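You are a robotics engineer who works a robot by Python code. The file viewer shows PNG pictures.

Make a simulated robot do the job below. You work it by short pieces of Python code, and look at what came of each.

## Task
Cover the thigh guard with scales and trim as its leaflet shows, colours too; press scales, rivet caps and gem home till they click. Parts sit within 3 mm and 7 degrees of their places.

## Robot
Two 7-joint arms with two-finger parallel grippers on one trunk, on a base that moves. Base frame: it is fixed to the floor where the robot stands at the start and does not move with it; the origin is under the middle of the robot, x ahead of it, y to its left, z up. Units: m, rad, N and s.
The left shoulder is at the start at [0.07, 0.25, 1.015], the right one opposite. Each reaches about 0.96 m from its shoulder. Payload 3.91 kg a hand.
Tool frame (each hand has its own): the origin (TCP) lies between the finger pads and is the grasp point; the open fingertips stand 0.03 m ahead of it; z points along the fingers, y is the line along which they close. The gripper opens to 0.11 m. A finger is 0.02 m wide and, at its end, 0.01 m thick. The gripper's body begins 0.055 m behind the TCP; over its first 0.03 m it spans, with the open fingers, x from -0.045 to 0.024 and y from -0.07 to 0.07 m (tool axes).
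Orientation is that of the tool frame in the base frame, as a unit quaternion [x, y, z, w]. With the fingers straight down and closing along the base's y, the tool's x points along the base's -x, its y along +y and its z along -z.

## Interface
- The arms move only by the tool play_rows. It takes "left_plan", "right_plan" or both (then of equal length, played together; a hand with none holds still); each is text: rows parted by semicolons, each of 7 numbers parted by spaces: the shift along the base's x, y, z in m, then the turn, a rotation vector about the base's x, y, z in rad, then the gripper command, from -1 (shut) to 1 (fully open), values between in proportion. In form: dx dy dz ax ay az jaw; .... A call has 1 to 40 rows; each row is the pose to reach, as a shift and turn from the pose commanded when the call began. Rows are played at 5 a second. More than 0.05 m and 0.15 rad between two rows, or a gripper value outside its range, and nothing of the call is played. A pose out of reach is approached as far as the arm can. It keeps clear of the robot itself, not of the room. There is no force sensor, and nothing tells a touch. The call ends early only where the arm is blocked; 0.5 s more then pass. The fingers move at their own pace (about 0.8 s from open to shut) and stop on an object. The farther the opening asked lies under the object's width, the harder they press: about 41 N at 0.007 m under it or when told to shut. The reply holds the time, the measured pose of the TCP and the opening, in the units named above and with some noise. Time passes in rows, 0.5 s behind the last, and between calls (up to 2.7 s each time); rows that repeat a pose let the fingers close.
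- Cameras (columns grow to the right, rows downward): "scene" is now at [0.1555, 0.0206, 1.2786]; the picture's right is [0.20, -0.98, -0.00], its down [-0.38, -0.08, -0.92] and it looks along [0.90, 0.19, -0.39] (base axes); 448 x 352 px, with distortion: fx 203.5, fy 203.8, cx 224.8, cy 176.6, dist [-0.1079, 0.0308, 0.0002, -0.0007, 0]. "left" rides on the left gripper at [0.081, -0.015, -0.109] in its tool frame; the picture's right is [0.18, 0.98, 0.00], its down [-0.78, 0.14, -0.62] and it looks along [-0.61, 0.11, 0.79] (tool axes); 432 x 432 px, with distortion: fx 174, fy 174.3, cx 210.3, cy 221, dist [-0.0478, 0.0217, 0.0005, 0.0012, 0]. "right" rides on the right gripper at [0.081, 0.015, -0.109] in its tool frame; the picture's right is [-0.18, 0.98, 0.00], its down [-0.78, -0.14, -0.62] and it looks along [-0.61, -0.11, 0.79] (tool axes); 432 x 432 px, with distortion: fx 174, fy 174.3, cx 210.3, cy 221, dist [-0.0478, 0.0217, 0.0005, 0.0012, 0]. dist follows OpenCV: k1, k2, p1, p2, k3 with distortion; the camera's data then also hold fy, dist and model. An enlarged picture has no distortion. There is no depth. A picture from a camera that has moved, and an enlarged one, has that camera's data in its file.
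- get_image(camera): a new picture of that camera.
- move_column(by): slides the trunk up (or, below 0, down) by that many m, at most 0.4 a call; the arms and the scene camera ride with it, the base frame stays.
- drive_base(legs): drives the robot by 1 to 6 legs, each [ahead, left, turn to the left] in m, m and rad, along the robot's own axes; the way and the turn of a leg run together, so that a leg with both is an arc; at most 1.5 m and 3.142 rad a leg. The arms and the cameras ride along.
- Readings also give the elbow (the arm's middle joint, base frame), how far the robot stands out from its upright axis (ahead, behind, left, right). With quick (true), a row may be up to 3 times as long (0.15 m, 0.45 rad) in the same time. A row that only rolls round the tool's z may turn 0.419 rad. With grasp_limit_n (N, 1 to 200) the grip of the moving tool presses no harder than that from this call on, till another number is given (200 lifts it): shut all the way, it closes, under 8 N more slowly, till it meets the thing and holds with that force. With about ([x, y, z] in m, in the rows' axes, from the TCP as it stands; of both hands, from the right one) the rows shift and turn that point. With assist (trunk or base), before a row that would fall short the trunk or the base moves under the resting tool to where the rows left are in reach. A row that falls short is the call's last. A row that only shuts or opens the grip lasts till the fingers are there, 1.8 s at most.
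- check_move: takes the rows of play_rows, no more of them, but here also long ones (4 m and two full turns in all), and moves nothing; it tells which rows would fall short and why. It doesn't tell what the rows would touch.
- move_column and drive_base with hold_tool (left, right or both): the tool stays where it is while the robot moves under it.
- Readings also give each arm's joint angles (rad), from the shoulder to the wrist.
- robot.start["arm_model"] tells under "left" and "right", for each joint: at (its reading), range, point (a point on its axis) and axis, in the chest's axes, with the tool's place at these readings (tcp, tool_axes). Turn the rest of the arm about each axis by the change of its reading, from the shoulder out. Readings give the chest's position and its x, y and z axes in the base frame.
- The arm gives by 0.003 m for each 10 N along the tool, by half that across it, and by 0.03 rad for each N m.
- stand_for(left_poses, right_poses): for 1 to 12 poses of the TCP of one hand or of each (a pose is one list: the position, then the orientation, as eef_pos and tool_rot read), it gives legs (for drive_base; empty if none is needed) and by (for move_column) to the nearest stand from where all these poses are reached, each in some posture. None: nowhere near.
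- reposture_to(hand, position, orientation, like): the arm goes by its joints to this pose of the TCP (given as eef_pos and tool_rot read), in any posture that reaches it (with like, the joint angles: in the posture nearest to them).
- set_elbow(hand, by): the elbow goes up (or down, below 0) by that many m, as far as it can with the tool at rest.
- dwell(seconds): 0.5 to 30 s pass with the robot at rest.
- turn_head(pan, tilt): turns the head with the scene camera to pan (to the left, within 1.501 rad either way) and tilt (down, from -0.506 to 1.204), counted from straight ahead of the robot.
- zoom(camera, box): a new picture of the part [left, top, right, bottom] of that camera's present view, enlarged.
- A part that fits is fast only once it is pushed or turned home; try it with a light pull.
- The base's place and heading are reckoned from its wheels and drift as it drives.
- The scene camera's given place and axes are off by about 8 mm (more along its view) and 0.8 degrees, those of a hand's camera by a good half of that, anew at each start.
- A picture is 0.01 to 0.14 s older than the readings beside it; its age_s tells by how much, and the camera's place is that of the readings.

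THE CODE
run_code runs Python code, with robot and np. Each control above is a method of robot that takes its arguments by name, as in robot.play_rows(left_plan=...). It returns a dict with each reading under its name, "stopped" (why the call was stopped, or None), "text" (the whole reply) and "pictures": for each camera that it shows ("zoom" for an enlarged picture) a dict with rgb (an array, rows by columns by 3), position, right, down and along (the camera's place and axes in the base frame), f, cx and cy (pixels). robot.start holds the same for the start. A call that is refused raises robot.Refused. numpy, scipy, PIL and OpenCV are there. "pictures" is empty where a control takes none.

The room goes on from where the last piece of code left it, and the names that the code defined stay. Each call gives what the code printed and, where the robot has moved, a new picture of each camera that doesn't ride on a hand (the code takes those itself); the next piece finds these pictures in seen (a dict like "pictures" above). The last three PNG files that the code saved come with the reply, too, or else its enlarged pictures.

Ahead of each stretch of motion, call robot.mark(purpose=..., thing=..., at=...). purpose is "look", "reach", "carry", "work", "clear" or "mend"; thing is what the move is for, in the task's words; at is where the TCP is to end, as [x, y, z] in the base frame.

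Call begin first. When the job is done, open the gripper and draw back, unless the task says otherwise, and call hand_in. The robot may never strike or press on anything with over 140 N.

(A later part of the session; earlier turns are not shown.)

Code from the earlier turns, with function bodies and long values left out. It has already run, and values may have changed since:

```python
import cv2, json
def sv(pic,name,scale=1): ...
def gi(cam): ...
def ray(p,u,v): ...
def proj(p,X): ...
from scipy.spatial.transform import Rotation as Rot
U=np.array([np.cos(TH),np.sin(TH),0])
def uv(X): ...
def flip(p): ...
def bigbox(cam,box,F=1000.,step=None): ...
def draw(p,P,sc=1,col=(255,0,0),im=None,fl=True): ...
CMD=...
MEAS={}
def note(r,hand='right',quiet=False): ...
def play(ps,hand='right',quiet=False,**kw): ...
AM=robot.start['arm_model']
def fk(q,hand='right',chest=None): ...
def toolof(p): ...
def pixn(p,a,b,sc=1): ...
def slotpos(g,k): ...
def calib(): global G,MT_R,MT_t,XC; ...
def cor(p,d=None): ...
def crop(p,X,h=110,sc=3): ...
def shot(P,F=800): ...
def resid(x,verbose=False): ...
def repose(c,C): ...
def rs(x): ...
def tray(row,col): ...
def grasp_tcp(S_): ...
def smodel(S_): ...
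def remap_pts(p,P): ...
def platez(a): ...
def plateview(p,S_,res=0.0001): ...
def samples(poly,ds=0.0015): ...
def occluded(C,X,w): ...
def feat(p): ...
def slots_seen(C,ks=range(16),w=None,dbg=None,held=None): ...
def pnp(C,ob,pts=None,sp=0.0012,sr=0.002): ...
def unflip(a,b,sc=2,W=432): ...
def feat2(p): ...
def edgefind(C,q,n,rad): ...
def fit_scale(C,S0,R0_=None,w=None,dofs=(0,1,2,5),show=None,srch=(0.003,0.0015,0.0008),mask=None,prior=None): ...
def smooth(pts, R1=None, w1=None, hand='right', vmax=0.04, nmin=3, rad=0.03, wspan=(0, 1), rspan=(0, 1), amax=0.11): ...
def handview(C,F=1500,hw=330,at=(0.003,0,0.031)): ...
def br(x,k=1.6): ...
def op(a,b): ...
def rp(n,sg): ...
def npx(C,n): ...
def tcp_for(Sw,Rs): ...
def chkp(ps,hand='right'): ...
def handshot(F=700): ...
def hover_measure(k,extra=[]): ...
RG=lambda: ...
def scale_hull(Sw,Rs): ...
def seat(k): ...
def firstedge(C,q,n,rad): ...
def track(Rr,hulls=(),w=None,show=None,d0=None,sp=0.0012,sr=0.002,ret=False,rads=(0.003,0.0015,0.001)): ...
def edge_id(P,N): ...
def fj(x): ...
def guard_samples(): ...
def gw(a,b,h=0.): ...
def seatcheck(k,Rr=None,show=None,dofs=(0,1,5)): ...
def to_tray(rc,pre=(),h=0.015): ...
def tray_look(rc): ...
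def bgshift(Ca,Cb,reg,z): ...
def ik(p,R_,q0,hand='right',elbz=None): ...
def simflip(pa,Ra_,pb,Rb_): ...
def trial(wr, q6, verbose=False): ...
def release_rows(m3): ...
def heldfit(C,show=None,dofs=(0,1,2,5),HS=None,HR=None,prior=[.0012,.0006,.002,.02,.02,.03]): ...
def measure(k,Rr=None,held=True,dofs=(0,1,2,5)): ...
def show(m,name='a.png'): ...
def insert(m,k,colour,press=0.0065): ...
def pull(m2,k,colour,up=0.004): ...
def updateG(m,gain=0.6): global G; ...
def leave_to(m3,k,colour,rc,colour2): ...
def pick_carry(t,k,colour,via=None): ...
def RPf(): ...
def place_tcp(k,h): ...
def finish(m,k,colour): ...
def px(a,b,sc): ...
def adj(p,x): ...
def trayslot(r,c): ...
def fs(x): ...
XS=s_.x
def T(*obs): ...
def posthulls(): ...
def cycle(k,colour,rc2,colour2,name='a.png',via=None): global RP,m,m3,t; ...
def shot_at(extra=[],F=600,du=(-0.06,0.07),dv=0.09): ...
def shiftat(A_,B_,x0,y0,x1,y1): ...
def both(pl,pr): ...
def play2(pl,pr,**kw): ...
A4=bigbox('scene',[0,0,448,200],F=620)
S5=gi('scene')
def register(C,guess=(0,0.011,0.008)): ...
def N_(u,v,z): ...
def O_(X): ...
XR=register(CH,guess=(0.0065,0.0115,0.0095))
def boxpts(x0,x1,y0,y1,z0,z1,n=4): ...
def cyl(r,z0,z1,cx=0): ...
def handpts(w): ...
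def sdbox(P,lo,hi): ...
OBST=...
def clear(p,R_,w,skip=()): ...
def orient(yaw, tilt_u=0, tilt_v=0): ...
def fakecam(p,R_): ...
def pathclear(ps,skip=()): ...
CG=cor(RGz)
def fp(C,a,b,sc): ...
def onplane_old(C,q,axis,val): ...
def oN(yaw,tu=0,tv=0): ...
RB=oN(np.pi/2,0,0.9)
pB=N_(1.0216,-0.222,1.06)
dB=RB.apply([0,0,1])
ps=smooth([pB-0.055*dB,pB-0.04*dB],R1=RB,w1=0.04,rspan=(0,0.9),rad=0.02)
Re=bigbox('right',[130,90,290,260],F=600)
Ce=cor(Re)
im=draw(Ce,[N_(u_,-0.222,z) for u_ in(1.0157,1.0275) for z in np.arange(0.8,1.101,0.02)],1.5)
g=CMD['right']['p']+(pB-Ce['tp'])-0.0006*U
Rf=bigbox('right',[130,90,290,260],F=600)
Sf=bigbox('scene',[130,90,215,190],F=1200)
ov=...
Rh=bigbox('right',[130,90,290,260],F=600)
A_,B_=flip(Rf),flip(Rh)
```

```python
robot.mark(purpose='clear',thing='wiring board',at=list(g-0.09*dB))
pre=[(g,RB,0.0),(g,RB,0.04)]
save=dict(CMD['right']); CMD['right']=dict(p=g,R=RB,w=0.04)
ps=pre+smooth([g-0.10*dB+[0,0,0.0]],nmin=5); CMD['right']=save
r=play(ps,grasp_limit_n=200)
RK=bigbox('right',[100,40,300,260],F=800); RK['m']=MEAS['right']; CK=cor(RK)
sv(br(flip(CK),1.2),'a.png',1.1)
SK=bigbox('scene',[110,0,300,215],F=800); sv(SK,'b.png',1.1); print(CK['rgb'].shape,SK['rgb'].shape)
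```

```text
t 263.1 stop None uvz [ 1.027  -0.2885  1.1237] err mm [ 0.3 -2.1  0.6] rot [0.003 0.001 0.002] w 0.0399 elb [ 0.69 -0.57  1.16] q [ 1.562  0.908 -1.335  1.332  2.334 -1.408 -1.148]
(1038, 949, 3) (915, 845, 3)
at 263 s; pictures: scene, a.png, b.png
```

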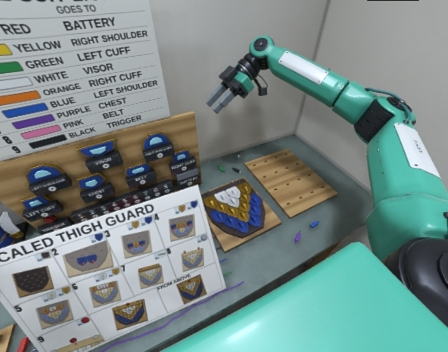

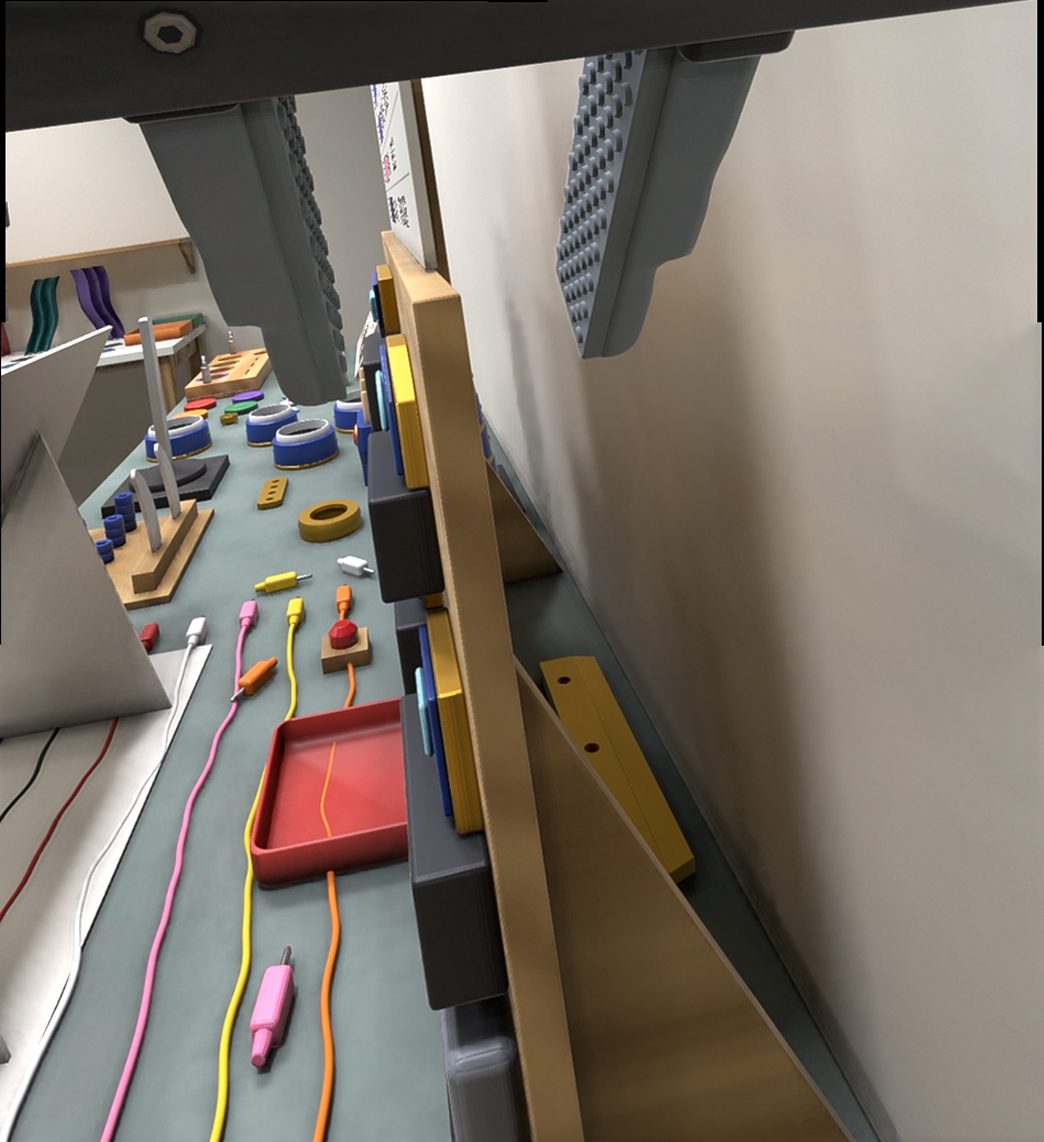

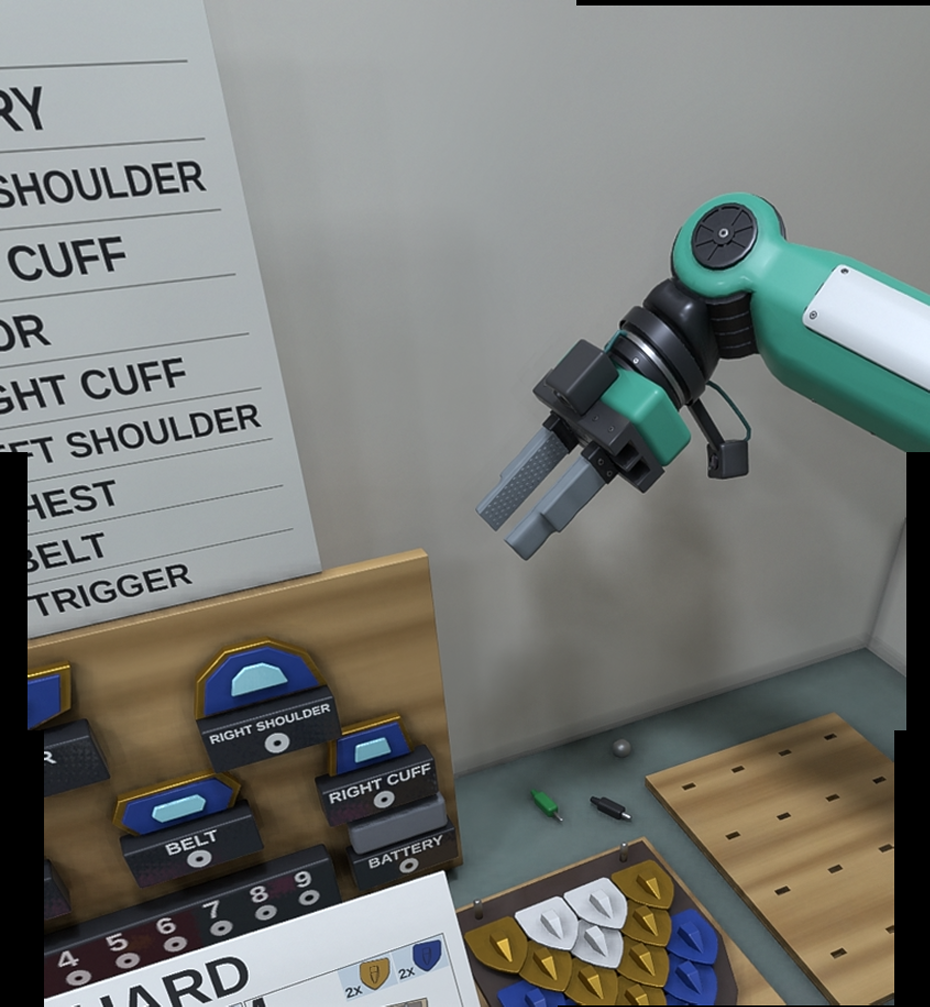

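```python
S=gi('scene'); sv(S,'a.png',2.5)
Cr=gi('right'); sv(Cr,'b.png',2.3)
Cl=gi('left'); sv(Cl,'c.png',2.3)
```

```text
at 263 s; pictures: a.png, b.png, c.png
```

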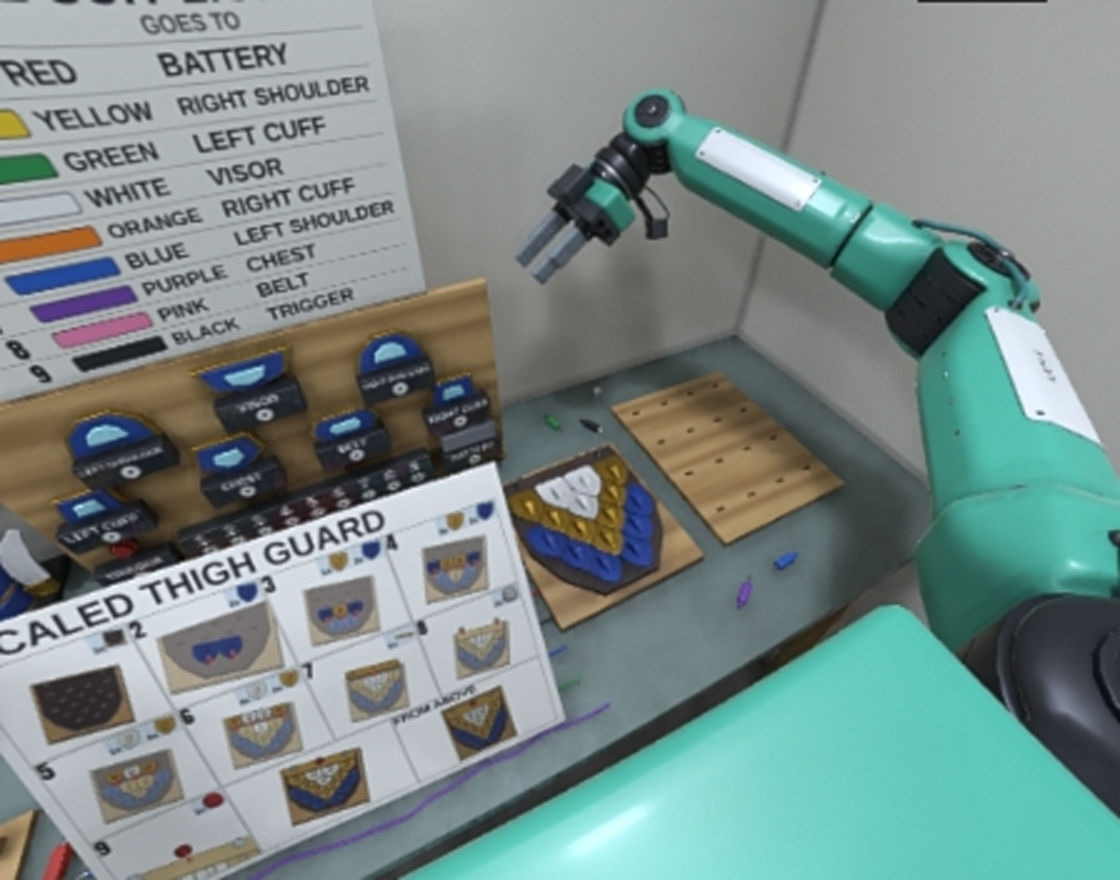

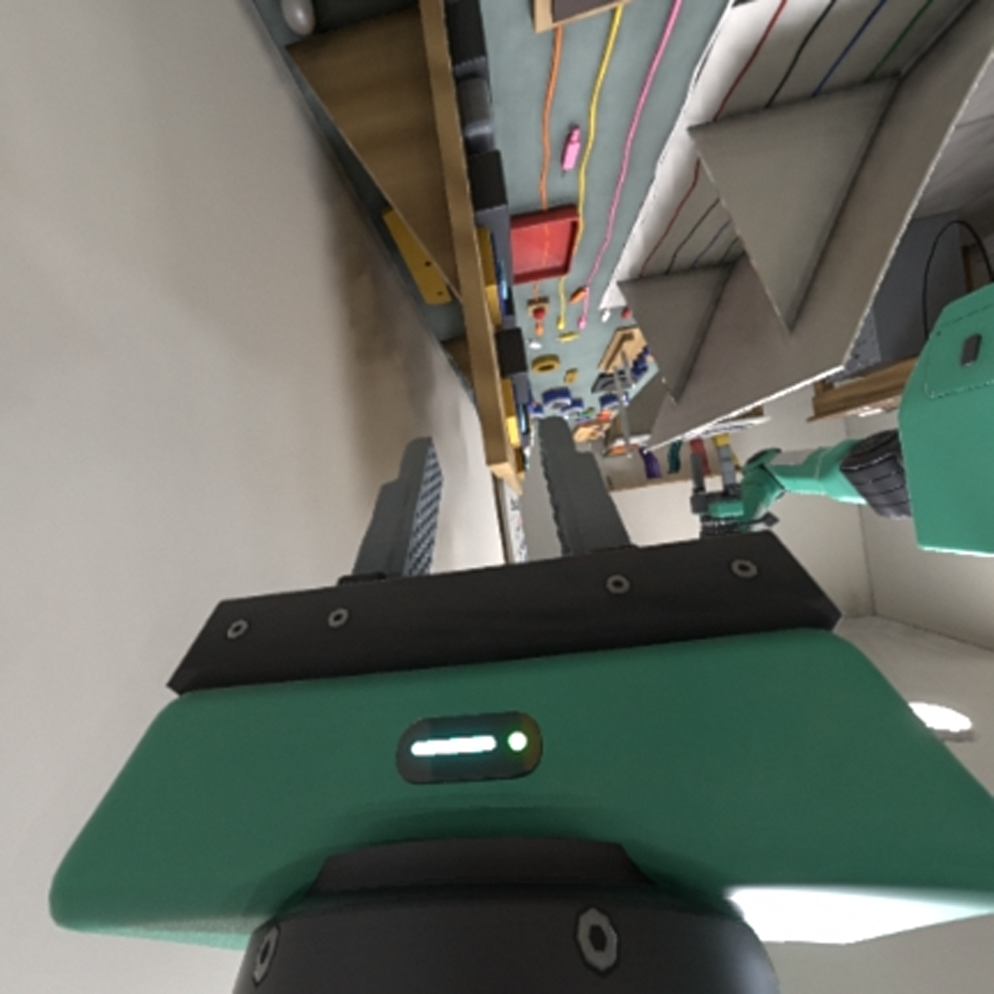

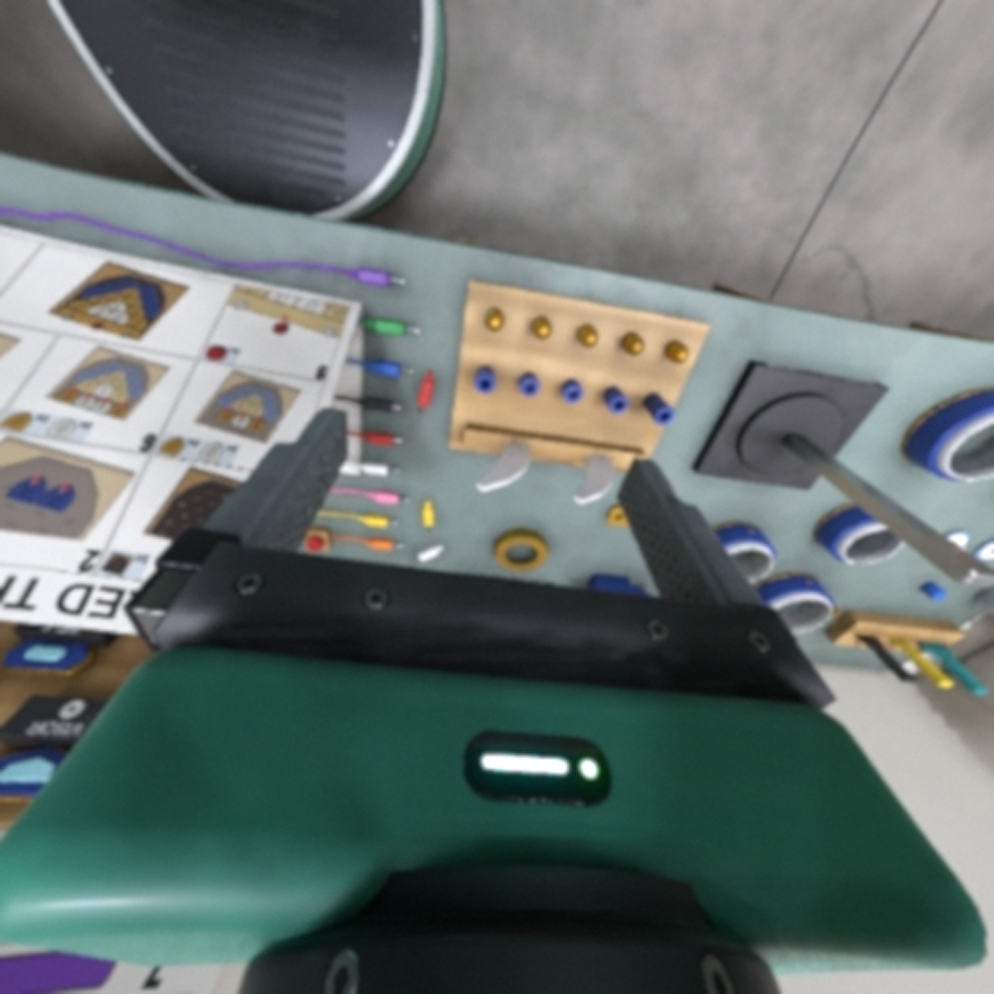

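```python
def ispic(v): return isinstance(v,dict) and 'rgb' in v and 'position' in v
for k,v in list(globals().items()):
    if k.startswith('_'): continue
    if ispic(v): print(k,v['rgb'].shape[:2],round(v['f']),np.round(uv(np.array(v['position'])),2),np.round(uv(np.array(v['along'])),2),end=' | ')
    elif isinstance(v,(list,tuple)) and len(v) and ispic(v[0]): print(k,'list',len(v),end=' | ')
```

```text
z1 (352, 448) 558 [ 0.15 -0.03  1.28] [ 0.92 -0.09 -0.39] | z2 (352, 448) 558 [ 0.15 -0.03  1.28] [ 0.92 -0.09 -0.39] | z3 (352, 448) 542 [ 0.15 -0.03  1.28] [ 0.92 -0.09 -0.39] | a (352, 448) 1128 [0.11 0.7  1.42] [ 0.06 -0.9  -0.44] | b (352, 448) 1032 [0.11 0.7  1.42] [ 0.06 -0.9  -0.44] | c (352, 448) 860 [0.11 0.7  1.42] [ 0.06 -0.9  -0.44] | L (432, 432) 174 [0.78 0.1  1.32] [ 0.6   0.11 -0.79] | R (432, 432) 174 [ 0.68 -0.31  1.41] [ 0.6  -0.11 -0.79] | s (352, 448) 204 [ 0.15 -0.03  1.28] [ 0.92 -0.09 -0.39] | S (352, 448) 204 [ 0.49 -0.05  1.39] [ 0.62 -0.31 -0.72] | lz (432, 432) 458 [0.64 0.02 1.17] [ 0.61 -0.07 -0.79] | rz (432, 432) 462 [ 0.3  -0.3   1.26] [ 0.54 -0.28 -0.79] | S1 (352, 448) 204 [0.13 0.05 1.27] [ 0.69  0.58 -0.44] | S0 (352, 448) 204 [ 0.15 -0.03  1.28] [ 0.92 -0.09 -0.39] | R0 (848, 1074) 1000 [ 0.68 -0.31  1.41] [ 0.6  -0.11 -0.79] | SB (778, 1067) 1200 [ 0.44 -0.15  1.38] [ 0.58 -0.32 -0.75] | FA list 2 | R1 (779, 1258) 800 [ 0.72 -0.39  1.15] [ 0.61 -0.11 -0.79] | Sx (487, 638) 1200 [ 0.46 -0.04  1.38] [ 0.58 -0.32 -0.75] | FB (434, 434) 1000 [ 0.72 -0.39  1.15] [ 0.61 -0.11 -0.79] | R2 (785, 1263) 800 [ 0.72 -0.38  1.15] [ 0.61 -0.11 -0.79] | C2 (785, 1263) 800 [ 0.72 -0.38  1.15] [ 0.61 -0.11 -0.79] | cs list 4 | R3 (883, 1329) 600 [ 0.76 -0.45  1.01] [ 0.61 -0.12 -0.79] | C3 (883, 1329) 600 [ 0.77 -0.45  1.02] [ 0.61 -0.11 -0.79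] | cs3 list 4 | R4 (653, 1392) 700 [ 0.79 -0.44  0.97] [ 0.49 -0.11 -0.86] | C4 (653, 1392) 700 [ 0.79 -0.44  0.97] [ 0.5  -0.11 -0.86] | R5 (438, 438) 700 [ 0.79 -0.44  0.97] [ 0.49 -0.11 -0.86] | C5 (438, 438) 700 [ 0.79 -0.44  0.97] [ 0.5  -0.11 -0.86] | R6 (864, 1166) 700 [ 0.79 -0.41  1.01] [ 0.49 -0.11 -0.86] | C6 (864, 1166) 700 [ 0.79 -0.41  1.01] [ 0.49 -0.11 -0.86] | R7 (864, 1166) 700 [ 0.79 -0.41  1.01] [ 0.49 -0.11 -0.86] | C7 (864, 1166) 700 [ 0.79 -0.41  1.01] [ 0.5  -0.11 -0.86] | Rr (625, 1075) 600 [ 0.71 -0.28  0.99] [ 0.49 -0.11 -0.86] | CR (432, 432) 174 [ 0.68 -0.31  1.41] [ 0.61 -0.11 -0.79] | R8 (605, 885) 600 [ 0.71 -0.23  0.99] [ 0.49 -0.11 -0.86] | C8 (605, 885) 600 [ 0.72 -0.24  0.99] [ 0.5  -0.11 -0.86] | R9 (462, 566) 1000 [ 0.71 -0.23  0.99] [ 0.49 -0.11 -0.86] | C9 (462, 566) 1000 [ 0.72 -0.24  0.99] [ 0.5  -0.11 -0.86] | S9 (486, 638) 1200 [ 0.46 -0.04  1.38] [ 0.58 -0.32 -0.75] | c9 (880, 880) 2000 [ 0.72 -0.24  0.99] [ 0.5  -0.11 -0.86] | s9 (900, 900) 6000 [ 0.46 -0.04  1.38] [ 0.58 -0.32 -0.75] | Ra (439, 457) 700 [ 0.66 -0.34  0.95] [ 0.77 -0.26 -0.59] | Ca (439, 457) 700 [ 0.66 -0.34  0.95] [ 0.77 -0.26 -0.58] | Cb (437, 437) 700 [ 0.67 -0.34  0.94] [ 0.76 -0.26 -0.6 ] | Cc (625, 1075) 600 [ 0.72 -0.28  0.99] [ 0.5  -0.11 -0.86] | Rc (625, 1075) 600 [ 0.71 -0.28  0.99] [ 0.49 -0.11 -0.86] | Cd (617, 1016) 600 [ 0.72 -0.28  0.98] [ 0.49 -0.11 -0.86] | Ce (598, 565) 600 [ 1.01 -0.38  1.09] [ 0.1   1.   -0.01] | RW (587, 676) 500 [ 0.94 -0.45  0.98] [ 0.5  -0.11 -0.86] | CW (587, 676) 500 [ 0.94 -0.45  0.98] [ 0.5  -0.1  -0.86] | SW (630, 653) 1000 [ 0.46 -0.04  1.38] [ 0.58 -0.32 -0.75] | C0 (848, 1074) 1000 [ 0.68 -0.31  1.41] [ 0.61 -0.11 -0.79] | Rw0 (432, 432) 174 [ 0.68 -0.31  1.41] [ 0.61 -0.11 -0.79] | ST (701, 989) 1200 [ 0.46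 -0.04  1.38] [ 0.58 -0.32 -0.75] | SWc (630, 653) 1000 [ 0.46 -0.04  1.38] [ 0.58 -0.33 -0.74] | F1 (442, 442) 1000 [ 0.68 -0.31  1.41] [ 0.61 -0.11 -0.79] | RH (756, 1065) 800 [ 0.67 -0.27  1.23] [ 0.61 -0.11 -0.79] | CH (756, 1065) 800 [ 0.68 -0.27  1.23] [ 0.61 -0.11 -0.79] | S2 (352, 448) 204 [0.39 0.1  1.4 ] [ 0.1   0.82 -0.57] | S2c (352, 448) 204 [0.39 0.1  1.41] [ 0.11  0.83 -0.55] | S3 (352, 448) 204 [0.2  0.78 0.99] [ 0.75 -0.15 -0.65] | Lx (432, 432) 174 [0.24 1.21 0.81] [ 0.6   0.11 -0.79] | Rx (432, 432) 174 [0.37 0.54 0.83] [ 0.61 -0.11 -0.79] | G3 (402, 597) 1200 [0.2  0.78 0.99] [ 0.75 -0.15 -0.65] | S4 (352, 448) 204 [0.2  0.78 1.39] [ 0.75 -0.15 -0.65] | A4 (679, 1506) 620 [0.2  0.78 1.39] [ 0.75 -0.15 -0.65] | S5 (352, 448) 204 [0.11 0.9  1.42] [ 0.06  0.9  -0.44] | S6 (352, 448) 204 [0.11 0.7  1.42] [ 0.06 -0.9  -0.44] | base_r (432, 432) 174 [ 0.67 -0.27  1.23] [ 0.61 -0.11 -0.79] | RGp (432, 432) 174 [ 1.06 -0.41  1.12] [-0.17  0.85 -0.5 ] | RGz (907, 649) 1000 [ 1.06 -0.41  1.12] [-0.17  0.85 -0.5 ] | CG (907, 649) 1000 [ 1.06 -0.41  1.12] [-0.18  0.85 -0.49] | Sb (352, 448) 204 [ 0.49 -0.05  1.38] [ 0.62 -0.31 -0.72] | Sbc (352, 448) 204 [ 0.49 -0.04  1.38] [ 0.63 -0.32 -0.71] | B1 (823, 829) 700 [ 0.49 -0.05  1.38] [ 0.62 -0.31 -0.72] | Re (598, 565) 600 [ 1.01 -0.38  1.09] [ 0.1   1.   -0.01] | Rf (598, 565) 600 [ 1.01 -0.34  1.07] [ 0.1   1.   -0.01] | Sf (612, 527) 1200 [ 0.49 -0.05  1.38] [ 0.62 -0.31 -0.72] | Rg_ (598, 565) 600 [ 1.01 -0.34  1.07] [ 0.1   1.   -0.01] | Sg (612, 527) 1200 [ 0.49 -0.05  1.38] [ 0.62 -0.31 -0.72] | Rh (598, 565) 600 [ 1.01 -0.34  1.07] [ 0.1   1.   -0.01] | RK (1038, 949) 800 [ 1.01 -0.42  1.13] [ 0.1   1.   -0.01] | CK (1038, 949) 800 [ 1.02 -0.42  1.13] [ 0.09  1.   -0.01] | SK (915, 845) 800 [ 0.49 -0.05  1.39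] [ 0.62 -0.31 -0.72] | Cr (432, 432) 174 [ 1.01 -0.42  1.13] [ 0.1   1.   -0.01] | Cl (432, 432) 174 [0.55 0.4  1.21] [ 0.6   0.11 -0.79] |
at 263 s; pictures: none, as the robot has not moved
```

```python
sv(A4,'a.png',1); sv(S5,'b.png',2.5); sv(CG,'c.png',1)
```

```text
at 263 s; pictures: a.png, b.png, c.png
```

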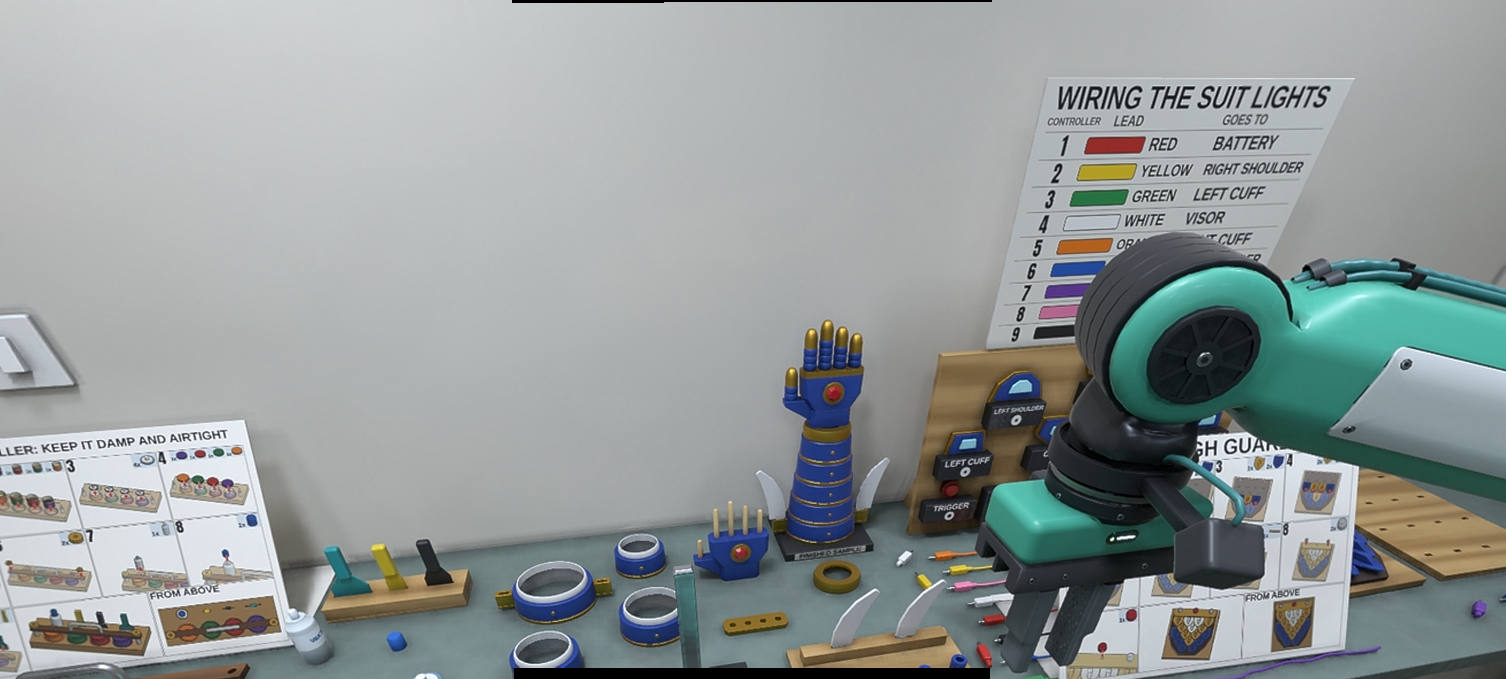

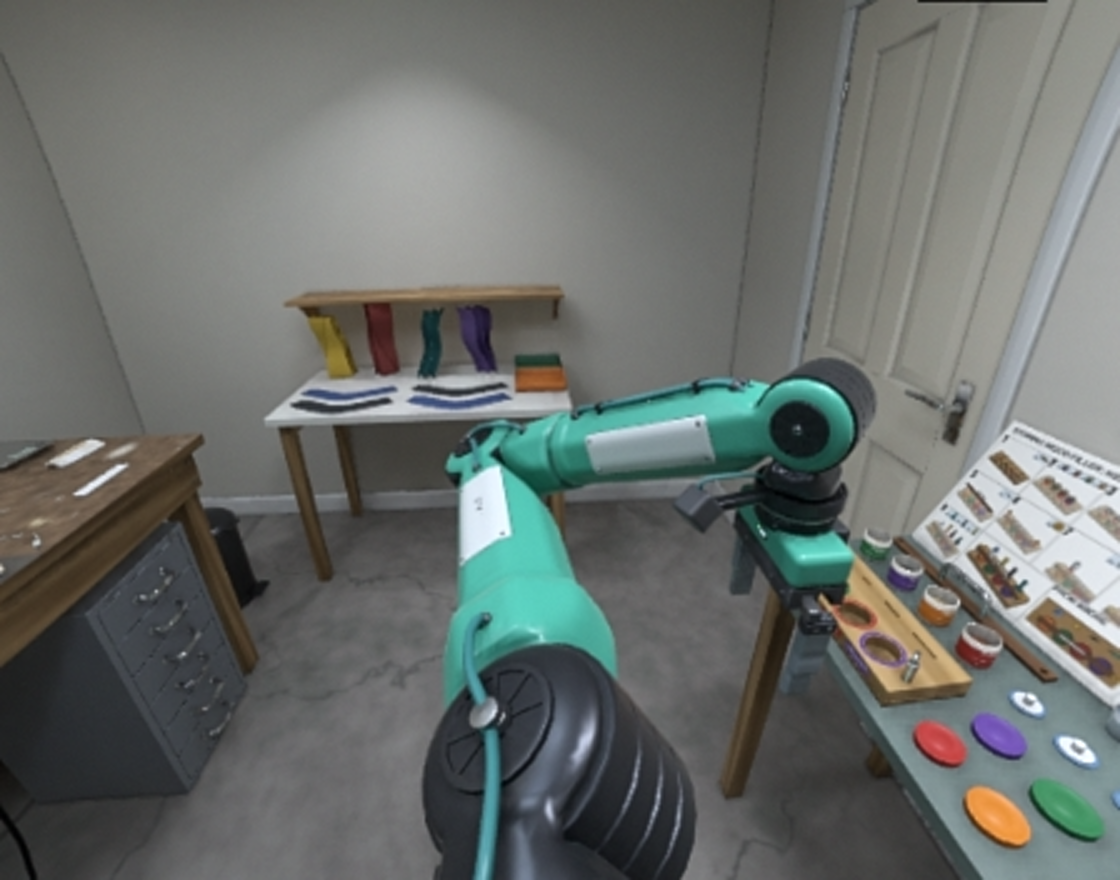

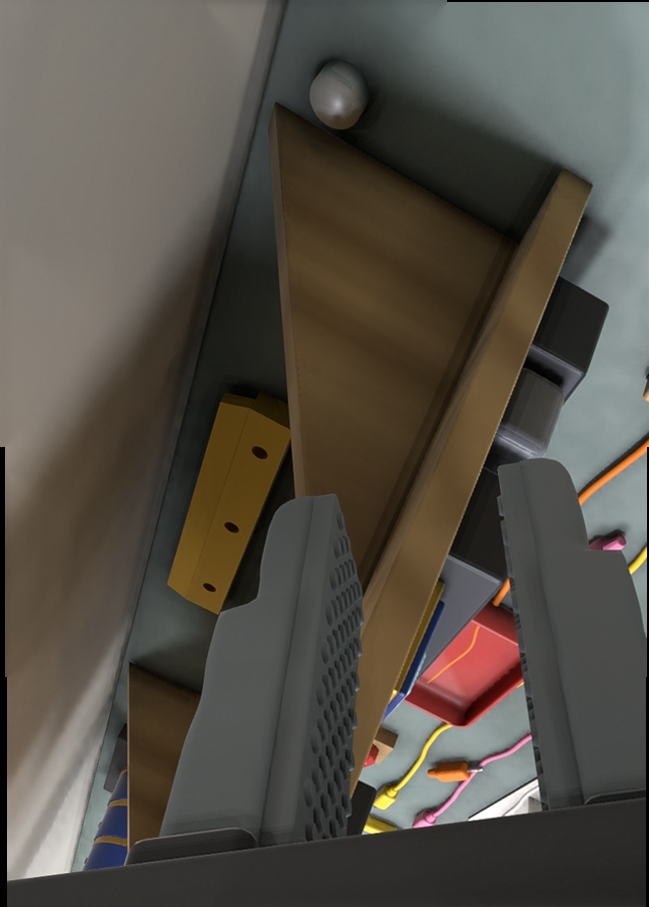

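```python
Cc_=cor(Cr)
def tool_ray(C,u_,v_):
    o,d=ray(C,u_,v_); return C['tR'].inv().apply(o-C['tp']),C['tR'].inv().apply(d)
def tool_on(C,q,axis,val,s=2.3):
    o,d=tool_ray(C,(q[0]+.5)/s-.5,(q[1]+.5)/s-.5); return o+d*(val-o[axis])/d[axis]
for q in [(220,602),(772,533)]: print('rail front',tool_on(Cc_,q,2,-0.055))
x0=tool_on(Cc_,(220,602),2,-0.055)[0]
for q in [(168,686),(841,615),(180,697),(830,630),(50,900),(990,815)]: print(q,tool_on(Cc_,q,0,x0),tool_on(Cc_,q,0,0.024))
for q in [(412,440),(432,437),(540,418),(562,420),(380,487),(595,455),(352,577),(622,547),(338,582),(636,547)]: print('finger',q,tool_on(Cc_,q,0,0.01))
print(np.round(AM['right']['range'],2),np.round(AM['left']['range'],2))
im=SK['rgb'].copy()
SKc=adj(SK,XS); m=MEAS['right']
for k,L_ in handpts(0.04).items():
    for q in proj(SKc,m['p']+m['R'].apply(L_)): cv2.circle(im,(int(q[0]),int(q[1])),1,(255,0,0),-1)
sv(im,'a.png',1.2); sv(CK,'b.png',1)
```

```text
rail front [ 0.0219 -0.0563 -0.055 ]
rail front [ 0.0213  0.0562 -0.055 ]
(168, 686) [ 0.0219 -0.056  -0.0739] [ 0.024  -0.0535 -0.0753]
(841, 615) [ 0.0219  0.0557 -0.0738] [ 0.024   0.0541 -0.0751]
(180, 697) [ 0.0219 -0.052  -0.0763] [ 0.024  -0.0496 -0.0775]
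(830, 630) [ 0.0219  0.0527 -0.076 ] [ 0.024   0.0512 -0.0773]
(50, 900) [ 0.0219 -0.0522 -0.1005] [ 0.024  -0.0499 -0.1009]
(990, 815) [ 0.0219  0.053  -0.0971] [ 0.024   0.0515 -0.0976]
finger (412, 440) [ 0.01   -0.0287  0.0297]
finger (432, 437) [ 0.01   -0.0205  0.0294]
finger (540, 418) [0.01   0.0215 0.0302]
finger (562, 420) [0.01   0.0291 0.0256]
finger (380, 487) [ 0.01   -0.0354 -0.0005]
finger (595, 455) [ 0.01    0.0351 -0.0014]
finger (352, 577) [ 0.01   -0.0344 -0.0406]
finger (622, 547) [ 0.01    0.0324 -0.0423]
finger (338, 582) [ 0.01   -0.0379 -0.0417]
finger (636, 547) [ 0.01    0.0354 -0.0429]
[[-1.15  2.97]
 [-0.4   2.57]
 [-2.57  2.57]
 [ 0.03  2.51]
 [-2.86  2.86]
 [-2.01  2.01]
 [-3.    3.  ]] [[-1.15  2.97]
 [-0.4   2.57]
 [-2.57  2.57]
 [ 0.03  2.51]
 [-2.86  2.86]
 [-2.01  2.01]
 [-3.    3.  ]]
at 263 s; pictures: a.png, b.png
```

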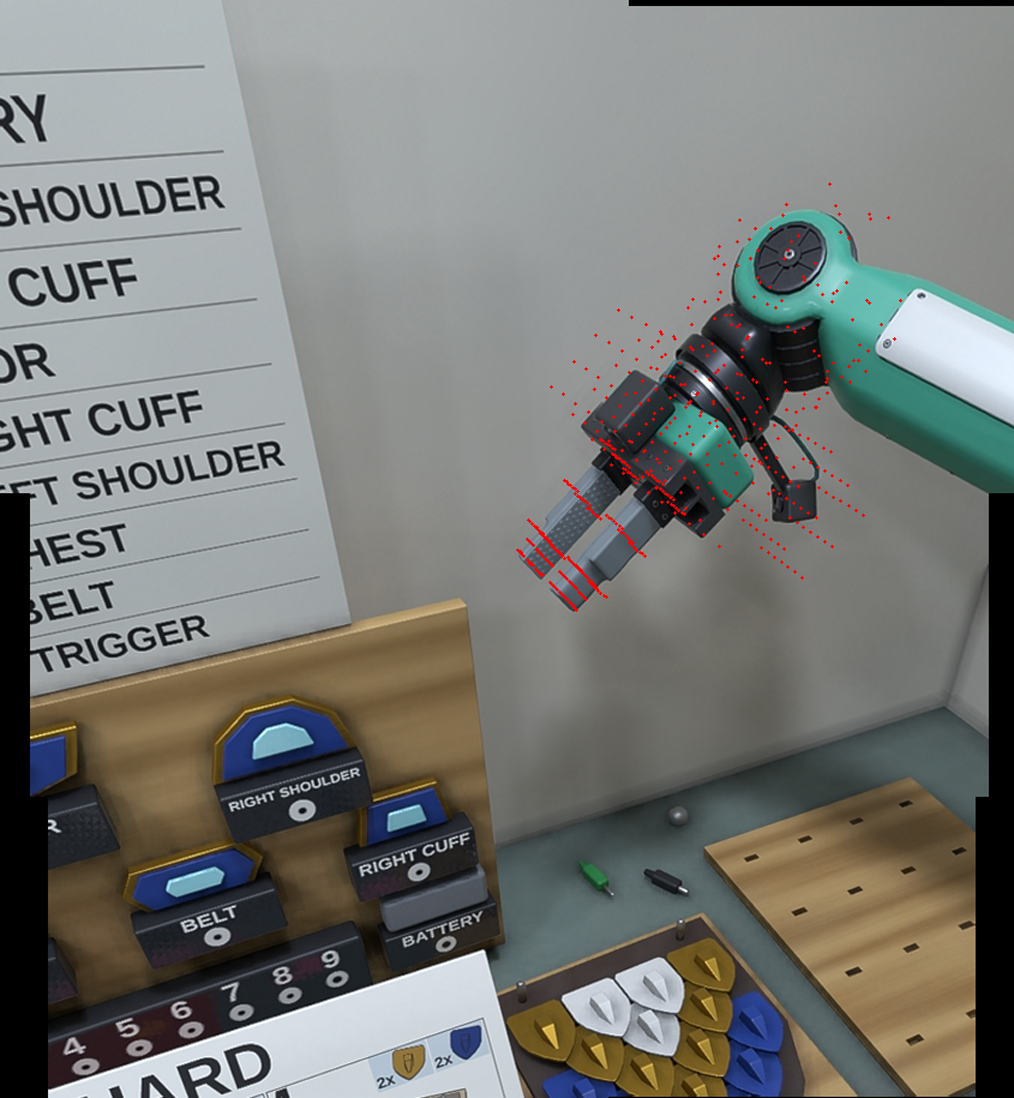

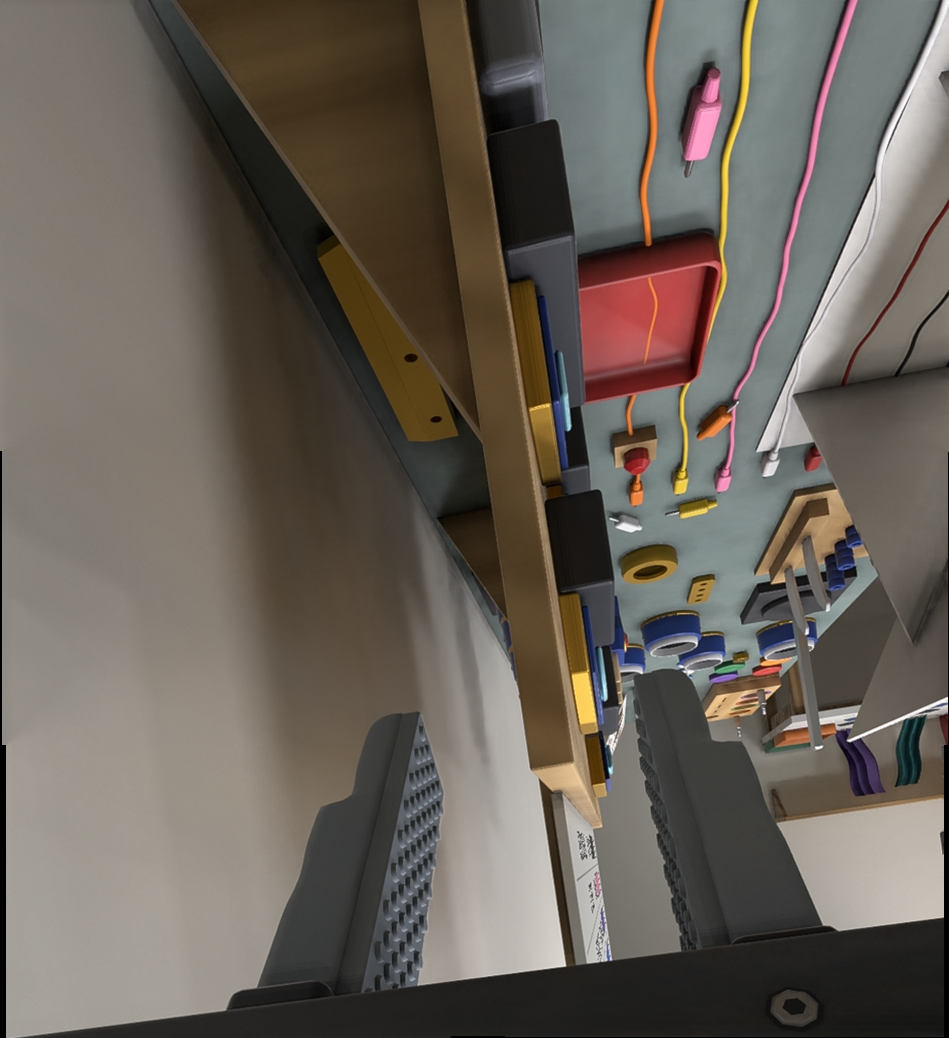

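```python
def handpts(w,side=1):
    fg=np.vstack([boxpts(-.01,.01,s*w/2,s*(w/2+.0095),0.0,0.03,3) for s in(-1,1)]+[boxpts(-.0105,.0105,s*w/2,s*(w/2+.0155),-0.042,0.0,3) for s in(-1,1)]+[boxpts(-.013,.013,s*(w/2-.002),s*(w/2+.018),-0.055,-0.042,3) for s in(-1,1)])
    return dict(finger=fg,body=np.vstack([boxpts(-.023,.023,-.0565,.0565,-.075,-.055,9),boxpts(-.024,.024,-.054,.054,-.103,-.075,7),boxpts(-.046,-.02,-.025,.025,-.1,-.055,3)]),cam=boxpts(.066,.104,side*-.004,side*.034,-.135,-.098,3),neck=cyl(.043,-.17,-.103),
                wrist=np.array([[0,0,-0.2]])+0.052*Rot.random(60,random_state=1).apply([1,0,0]))
def Rg(beta,yaw=0): return Rot.from_rotvec([0,0,yaw])*oN(-np.pi/2,0,np.pi/2-np.radians(beta))
print(np.round([uv(a) for a in Rg(18).as_matrix().T],2))
for nm,p,b in [('H',(0.78,-0.15,1.33),-10),('ladder0',(1.065,-0.125,1.16),18),('far',(1.065,-0.17,1.02),-19),('ladder1',(1.065,-0.25,1.3),40),('grab',(1.065,-0.2,0.98),10),('trav',(0.76,-0.2,1.28),10)]:
    for q0 in ([1.56,0.91,-1.34,1.33,2.33,-1.41,2.0],[1.56,0.91,-1.34,1.33,-0.8,1.41,-1.1]):
        q,e=ik(N_(*p),Rg(b),np.array(q0)); print(nm,np.round(q,2),round(e,4),np.round(uv(fk(q)[2][3]),2))
print('left')
for p,b in [((1.065,0.26,1.27),25),((0.78,0.04,1.27),48)]:
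    Rl=oN(np.pi/2,0,-(np.pi/2-np.radians(b)))
    print(np.round([uv(a) for a in Rl.as_matrix().T],2))
    for q0 in (MEAS['left']['q'],[1.56,0.91,-1.34,1.33,2.33,-1.41,2.0],[1.56,0.91,-1.34,1.33,-0.8,1.41,-1.1]):
        q,e=ik(N_(*p),Rl,np.array(q0),'left'); print(np.round(q,2),round(e,4),np.round(uv(fk(q,'left')[2][3]),2))
print(np.round(uv(fk(MEAS['right']['q'])[2][5]-MEAS['right']['p']),3),np.linalg.norm(fk(MEAS['right']['q'])[2][5]-MEAS['right']['p']))
```

```text
[[-0.    0.31  0.95]
 [ 1.    0.01  0.  ]
 [-0.01  0.95 -0.31]]
H [ 1.31  1.09 -0.84  2.19  2.86 -0.55  2.21] 0.0 [ 0.62 -0.61  1.12]
H [ 1.35  1.11 -0.89  2.19 -0.23  0.54 -0.97] 0.0 [ 0.61 -0.61  1.13]
ladder0 [ 1.47  0.62 -1.23  1.25  2.48 -1.12  2.02] 0.0 [ 0.76 -0.48  1.13]
ladder0 [ 1.46  0.62 -1.23  1.25 -0.67  1.12 -1.12] 0.0 [ 0.76 -0.48  1.13]
far [ 0.94  0.53 -0.88  1.08  2.86 -1.24  1.47] 0.0 [ 0.72 -0.45  0.96]
far [ 0.94  0.53 -0.89  1.09 -0.27  1.24 -1.68] 0.0 [ 0.72 -0.45  0.97]
ladder1 [ 1.85  0.61 -1.33  0.93  2.34 -1.63  2.12] 0.0 [ 0.75 -0.47  1.26]
ladder1 [ 1.85  0.61 -1.33  0.93 -0.81  1.63 -1.02] 0.0 [ 0.75 -0.47  1.26]
grab [ 1.13  0.67 -1.15  1.13  2.6  -1.2   1.61] 0.0 [ 0.72 -0.5   1.03]
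grab [ 1.13  0.67 -1.15  1.13 -0.54  1.2  -1.53] 0.0 [ 0.72 -0.5   1.03]
trav [ 1.6   1.31 -1.14  2.19  2.79 -0.84  2.28] 0.0 [ 0.55 -0.64  1.17]
trav [ 1.6   1.31 -1.14  2.19 -0.35  0.84 -0.86] 0.0 [ 0.55 -0.64  1.17]
left
[[ 0.   -0.42  0.91]
 [-1.   -0.01  0.  ]
 [ 0.01 -0.91 -0.42]]
[ 1.83  0.79 -1.52  1.02  2.68 -1.48  1.95] 0.0 [0.71 0.51 1.24]
[ 1.69  0.77 -1.23  1.02  2.49 -1.54  2.04] 0.0 [0.73 0.5  1.21]
[ 1.69  0.77 -1.23  1.02 -0.65  1.54 -1.1 ] 0.0 [0.73 0.5  1.21]
[[ 0.01 -0.74  0.67]
 [-1.   -0.01 -0.  ]
 [ 0.01 -0.67 -0.74]]
[ 2.3   0.82 -1.71  2.05  2.45 -1.01  2.76] 0.0 [0.64 0.52 1.35]
[ 1.99  0.81 -1.33  2.05  2.24 -1.17  2.95] 0.0 [0.69 0.51 1.28]
[ 1.98  0.81 -1.33  2.05 -0.91  1.18 -0.19] 0.0 [0.69 0.51 1.28]
[-0.002 -0.149  0.122] 0.19265778871085412
at 263 s; pictures: none, as the robot has not moved
```

```python
def smooth_roll(pts,R1,w1,hand='right',roll=0.,n=24,rspan=(0,1),**kw):
    # like smooth, with an extra roll about the tool's z whose sense is given
    c=CMD[hand]; Rm=R1*Rot.from_rotvec([0,0,-roll])
    ps=smooth(pts,Rm,w1,hand,nmin=n,**kw); out=[]
    for i,(p,R_,w) in enumerate(ps):
        t=np.clip(((i+1)/len(ps)-rspan[0])/(rspan[1]-rspan[0]),0,1)
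        e=np.interp(t,[0,.08,.16,.84,.92,1],[0,.03,.11,.89,.97,1])
        out.append((p,R_*Rot.from_rotvec([0,0,roll*e]),w))
    return out
ps=smooth_roll([N_(0.93,-0.31,1.19),N_(0.76,-0.22,1.30)],Rg(5),0.06,roll=np.pi,n=28)
print(len(ps),pathclear(ps),max((ps[i+1][1]*ps[i][1].inv()).magnitude() for i in range(len(ps)-1)))
chkp(ps)
```

```text
28 (('body/wall', 0.04958910953738649), 0) 0.1324241951131885
every row is in reach
at 263 s; pictures: scene
```

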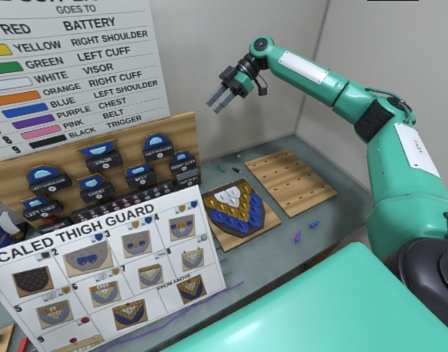

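```python
print('poster corner',onplane_old(CK,(556,797),1,-0.16),onplane_old(CK,(578,960),1,-0.16),'board top corners',onplane_old(CK,(533,768),1,-0.222),onplane_old(CK,(575,762),1,-0.222))
robot.mark(purpose='clear',thing='right hand, away from the wiring board',at=list(ps[-1][0]))
r=play(ps)
BASE_GAP=np.array(r['robot x, y, heading'])
robot.mark(purpose='reach',thing='long bar, to rake the trim out from behind the board',at=list(N_(0.87,1.5,0.86)))
r=robot.turn_head(pan=0.62,tilt=0.68)
r=robot.drive_base(legs=[[-0.115,0.25,0],[0,0.80,0]]); note(r,'left'); print(r['text'])
for h in CMD: CMD[h]['p']=MEAS[h]['p'].copy()
S=gi('scene'); sv(S,'a.png',2.5)
```

```text
poster corner [ 1.0255 -0.16    1.1086] [ 1.0263 -0.16    1.1653] board top corners [ 1.0269 -0.222   1.1046] [ 1.0156 -0.222   1.1048]
t 269.4 stop None uvz [ 0.7618 -0.2124  1.2995] err mm [-2.  -2.4 -0.5] rot [-0.002  0.003 -0.001] w 0.0594 elb [ 0.53 -0.65  1.16] q [ 1.47   1.339 -0.972  2.166  2.875 -0.859  2.243]
t 276.7 stop None uvz [0.5358 1.4616 1.098 ] err mm [ -93.9 1049.4    0.1] rot [-0.004 -0.001 -0.012] w 0.1098 elb [0.29 1.69 1.13] q [ 2.143  1.766 -1.567  2.475  1.972 -1.997  0.798]
time: 276.7
left_eef_pos: [0.0799, 1.5547, 1.098]
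left_tool_rot: [-0.143, 0.99, -0.001, -0.001]
left_grip_width: 0.1098
left_joint angles: [2.143, 1.766, -1.567, 2.475, 1.972, -1.997, 0.798]
left_elbow: [-0.2205, 1.6981, 1.1272]
right_eef_pos: [0.3869, 0.9988, 1.2998]
right_tool_rot: [0.437, 0.595, 0.398, -0.544]
right_grip_width: 0.0594
right_joint angles: [1.47, 1.34, -0.972, 2.166, 2.876, -0.86, 2.241]
right_elbow: [0.2919, 0.5129, 1.1591]
trunk travel left (down, up): [-0.596, 0.344]
robot x, y, heading: [-0.059, 1.0714, 0.29]
stands out: [0.471, 0.29, 0.722, 0.712]
chest position: [-0.058, 1.0755, 1.1595]
chest axes: [[0.959, 0.2834, -0.0018], [-0.2834, 0.959, -0.002], [0.0012, 0.0024, 1.0]]
head pan, tilt: [0.62, 0.681]
at 277 s; pictures: scene, a.png
```

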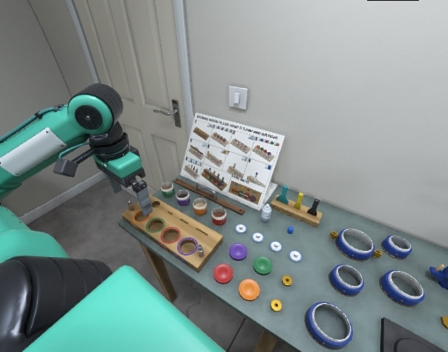

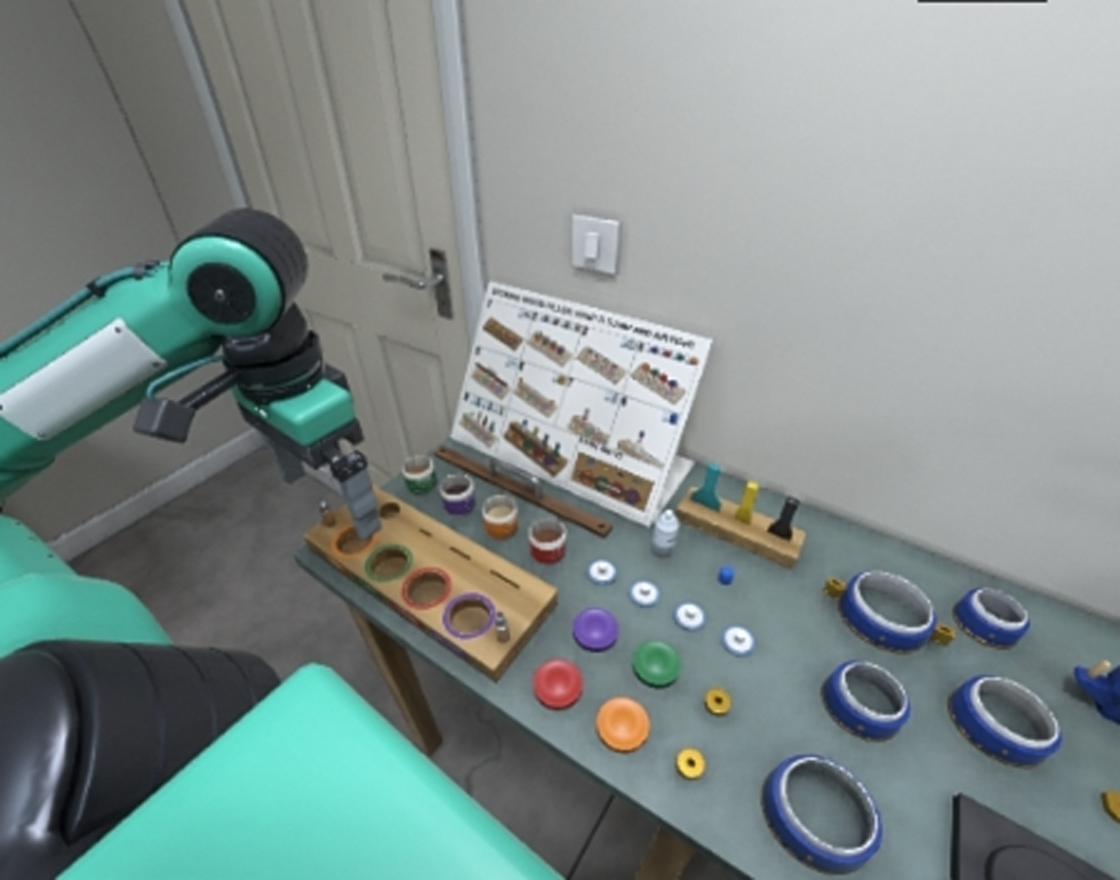

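```python
for h in CMD: CMD[h]['R']=Rot.from_rotvec([0,0,0.290-0.298])*CMD[h]['R']
SBar=adj(bigbox('scene',[165,168,250,222],1200),XS); sv(SBar,'a.png',2)
LB=bigbox('left',[110,150,330,260],800); sv(LB,'b.png',1.2)
sv(gi('left'),'c.png',2)
```

```text
at 277 s; pictures: a.png, b.png, c.png
```

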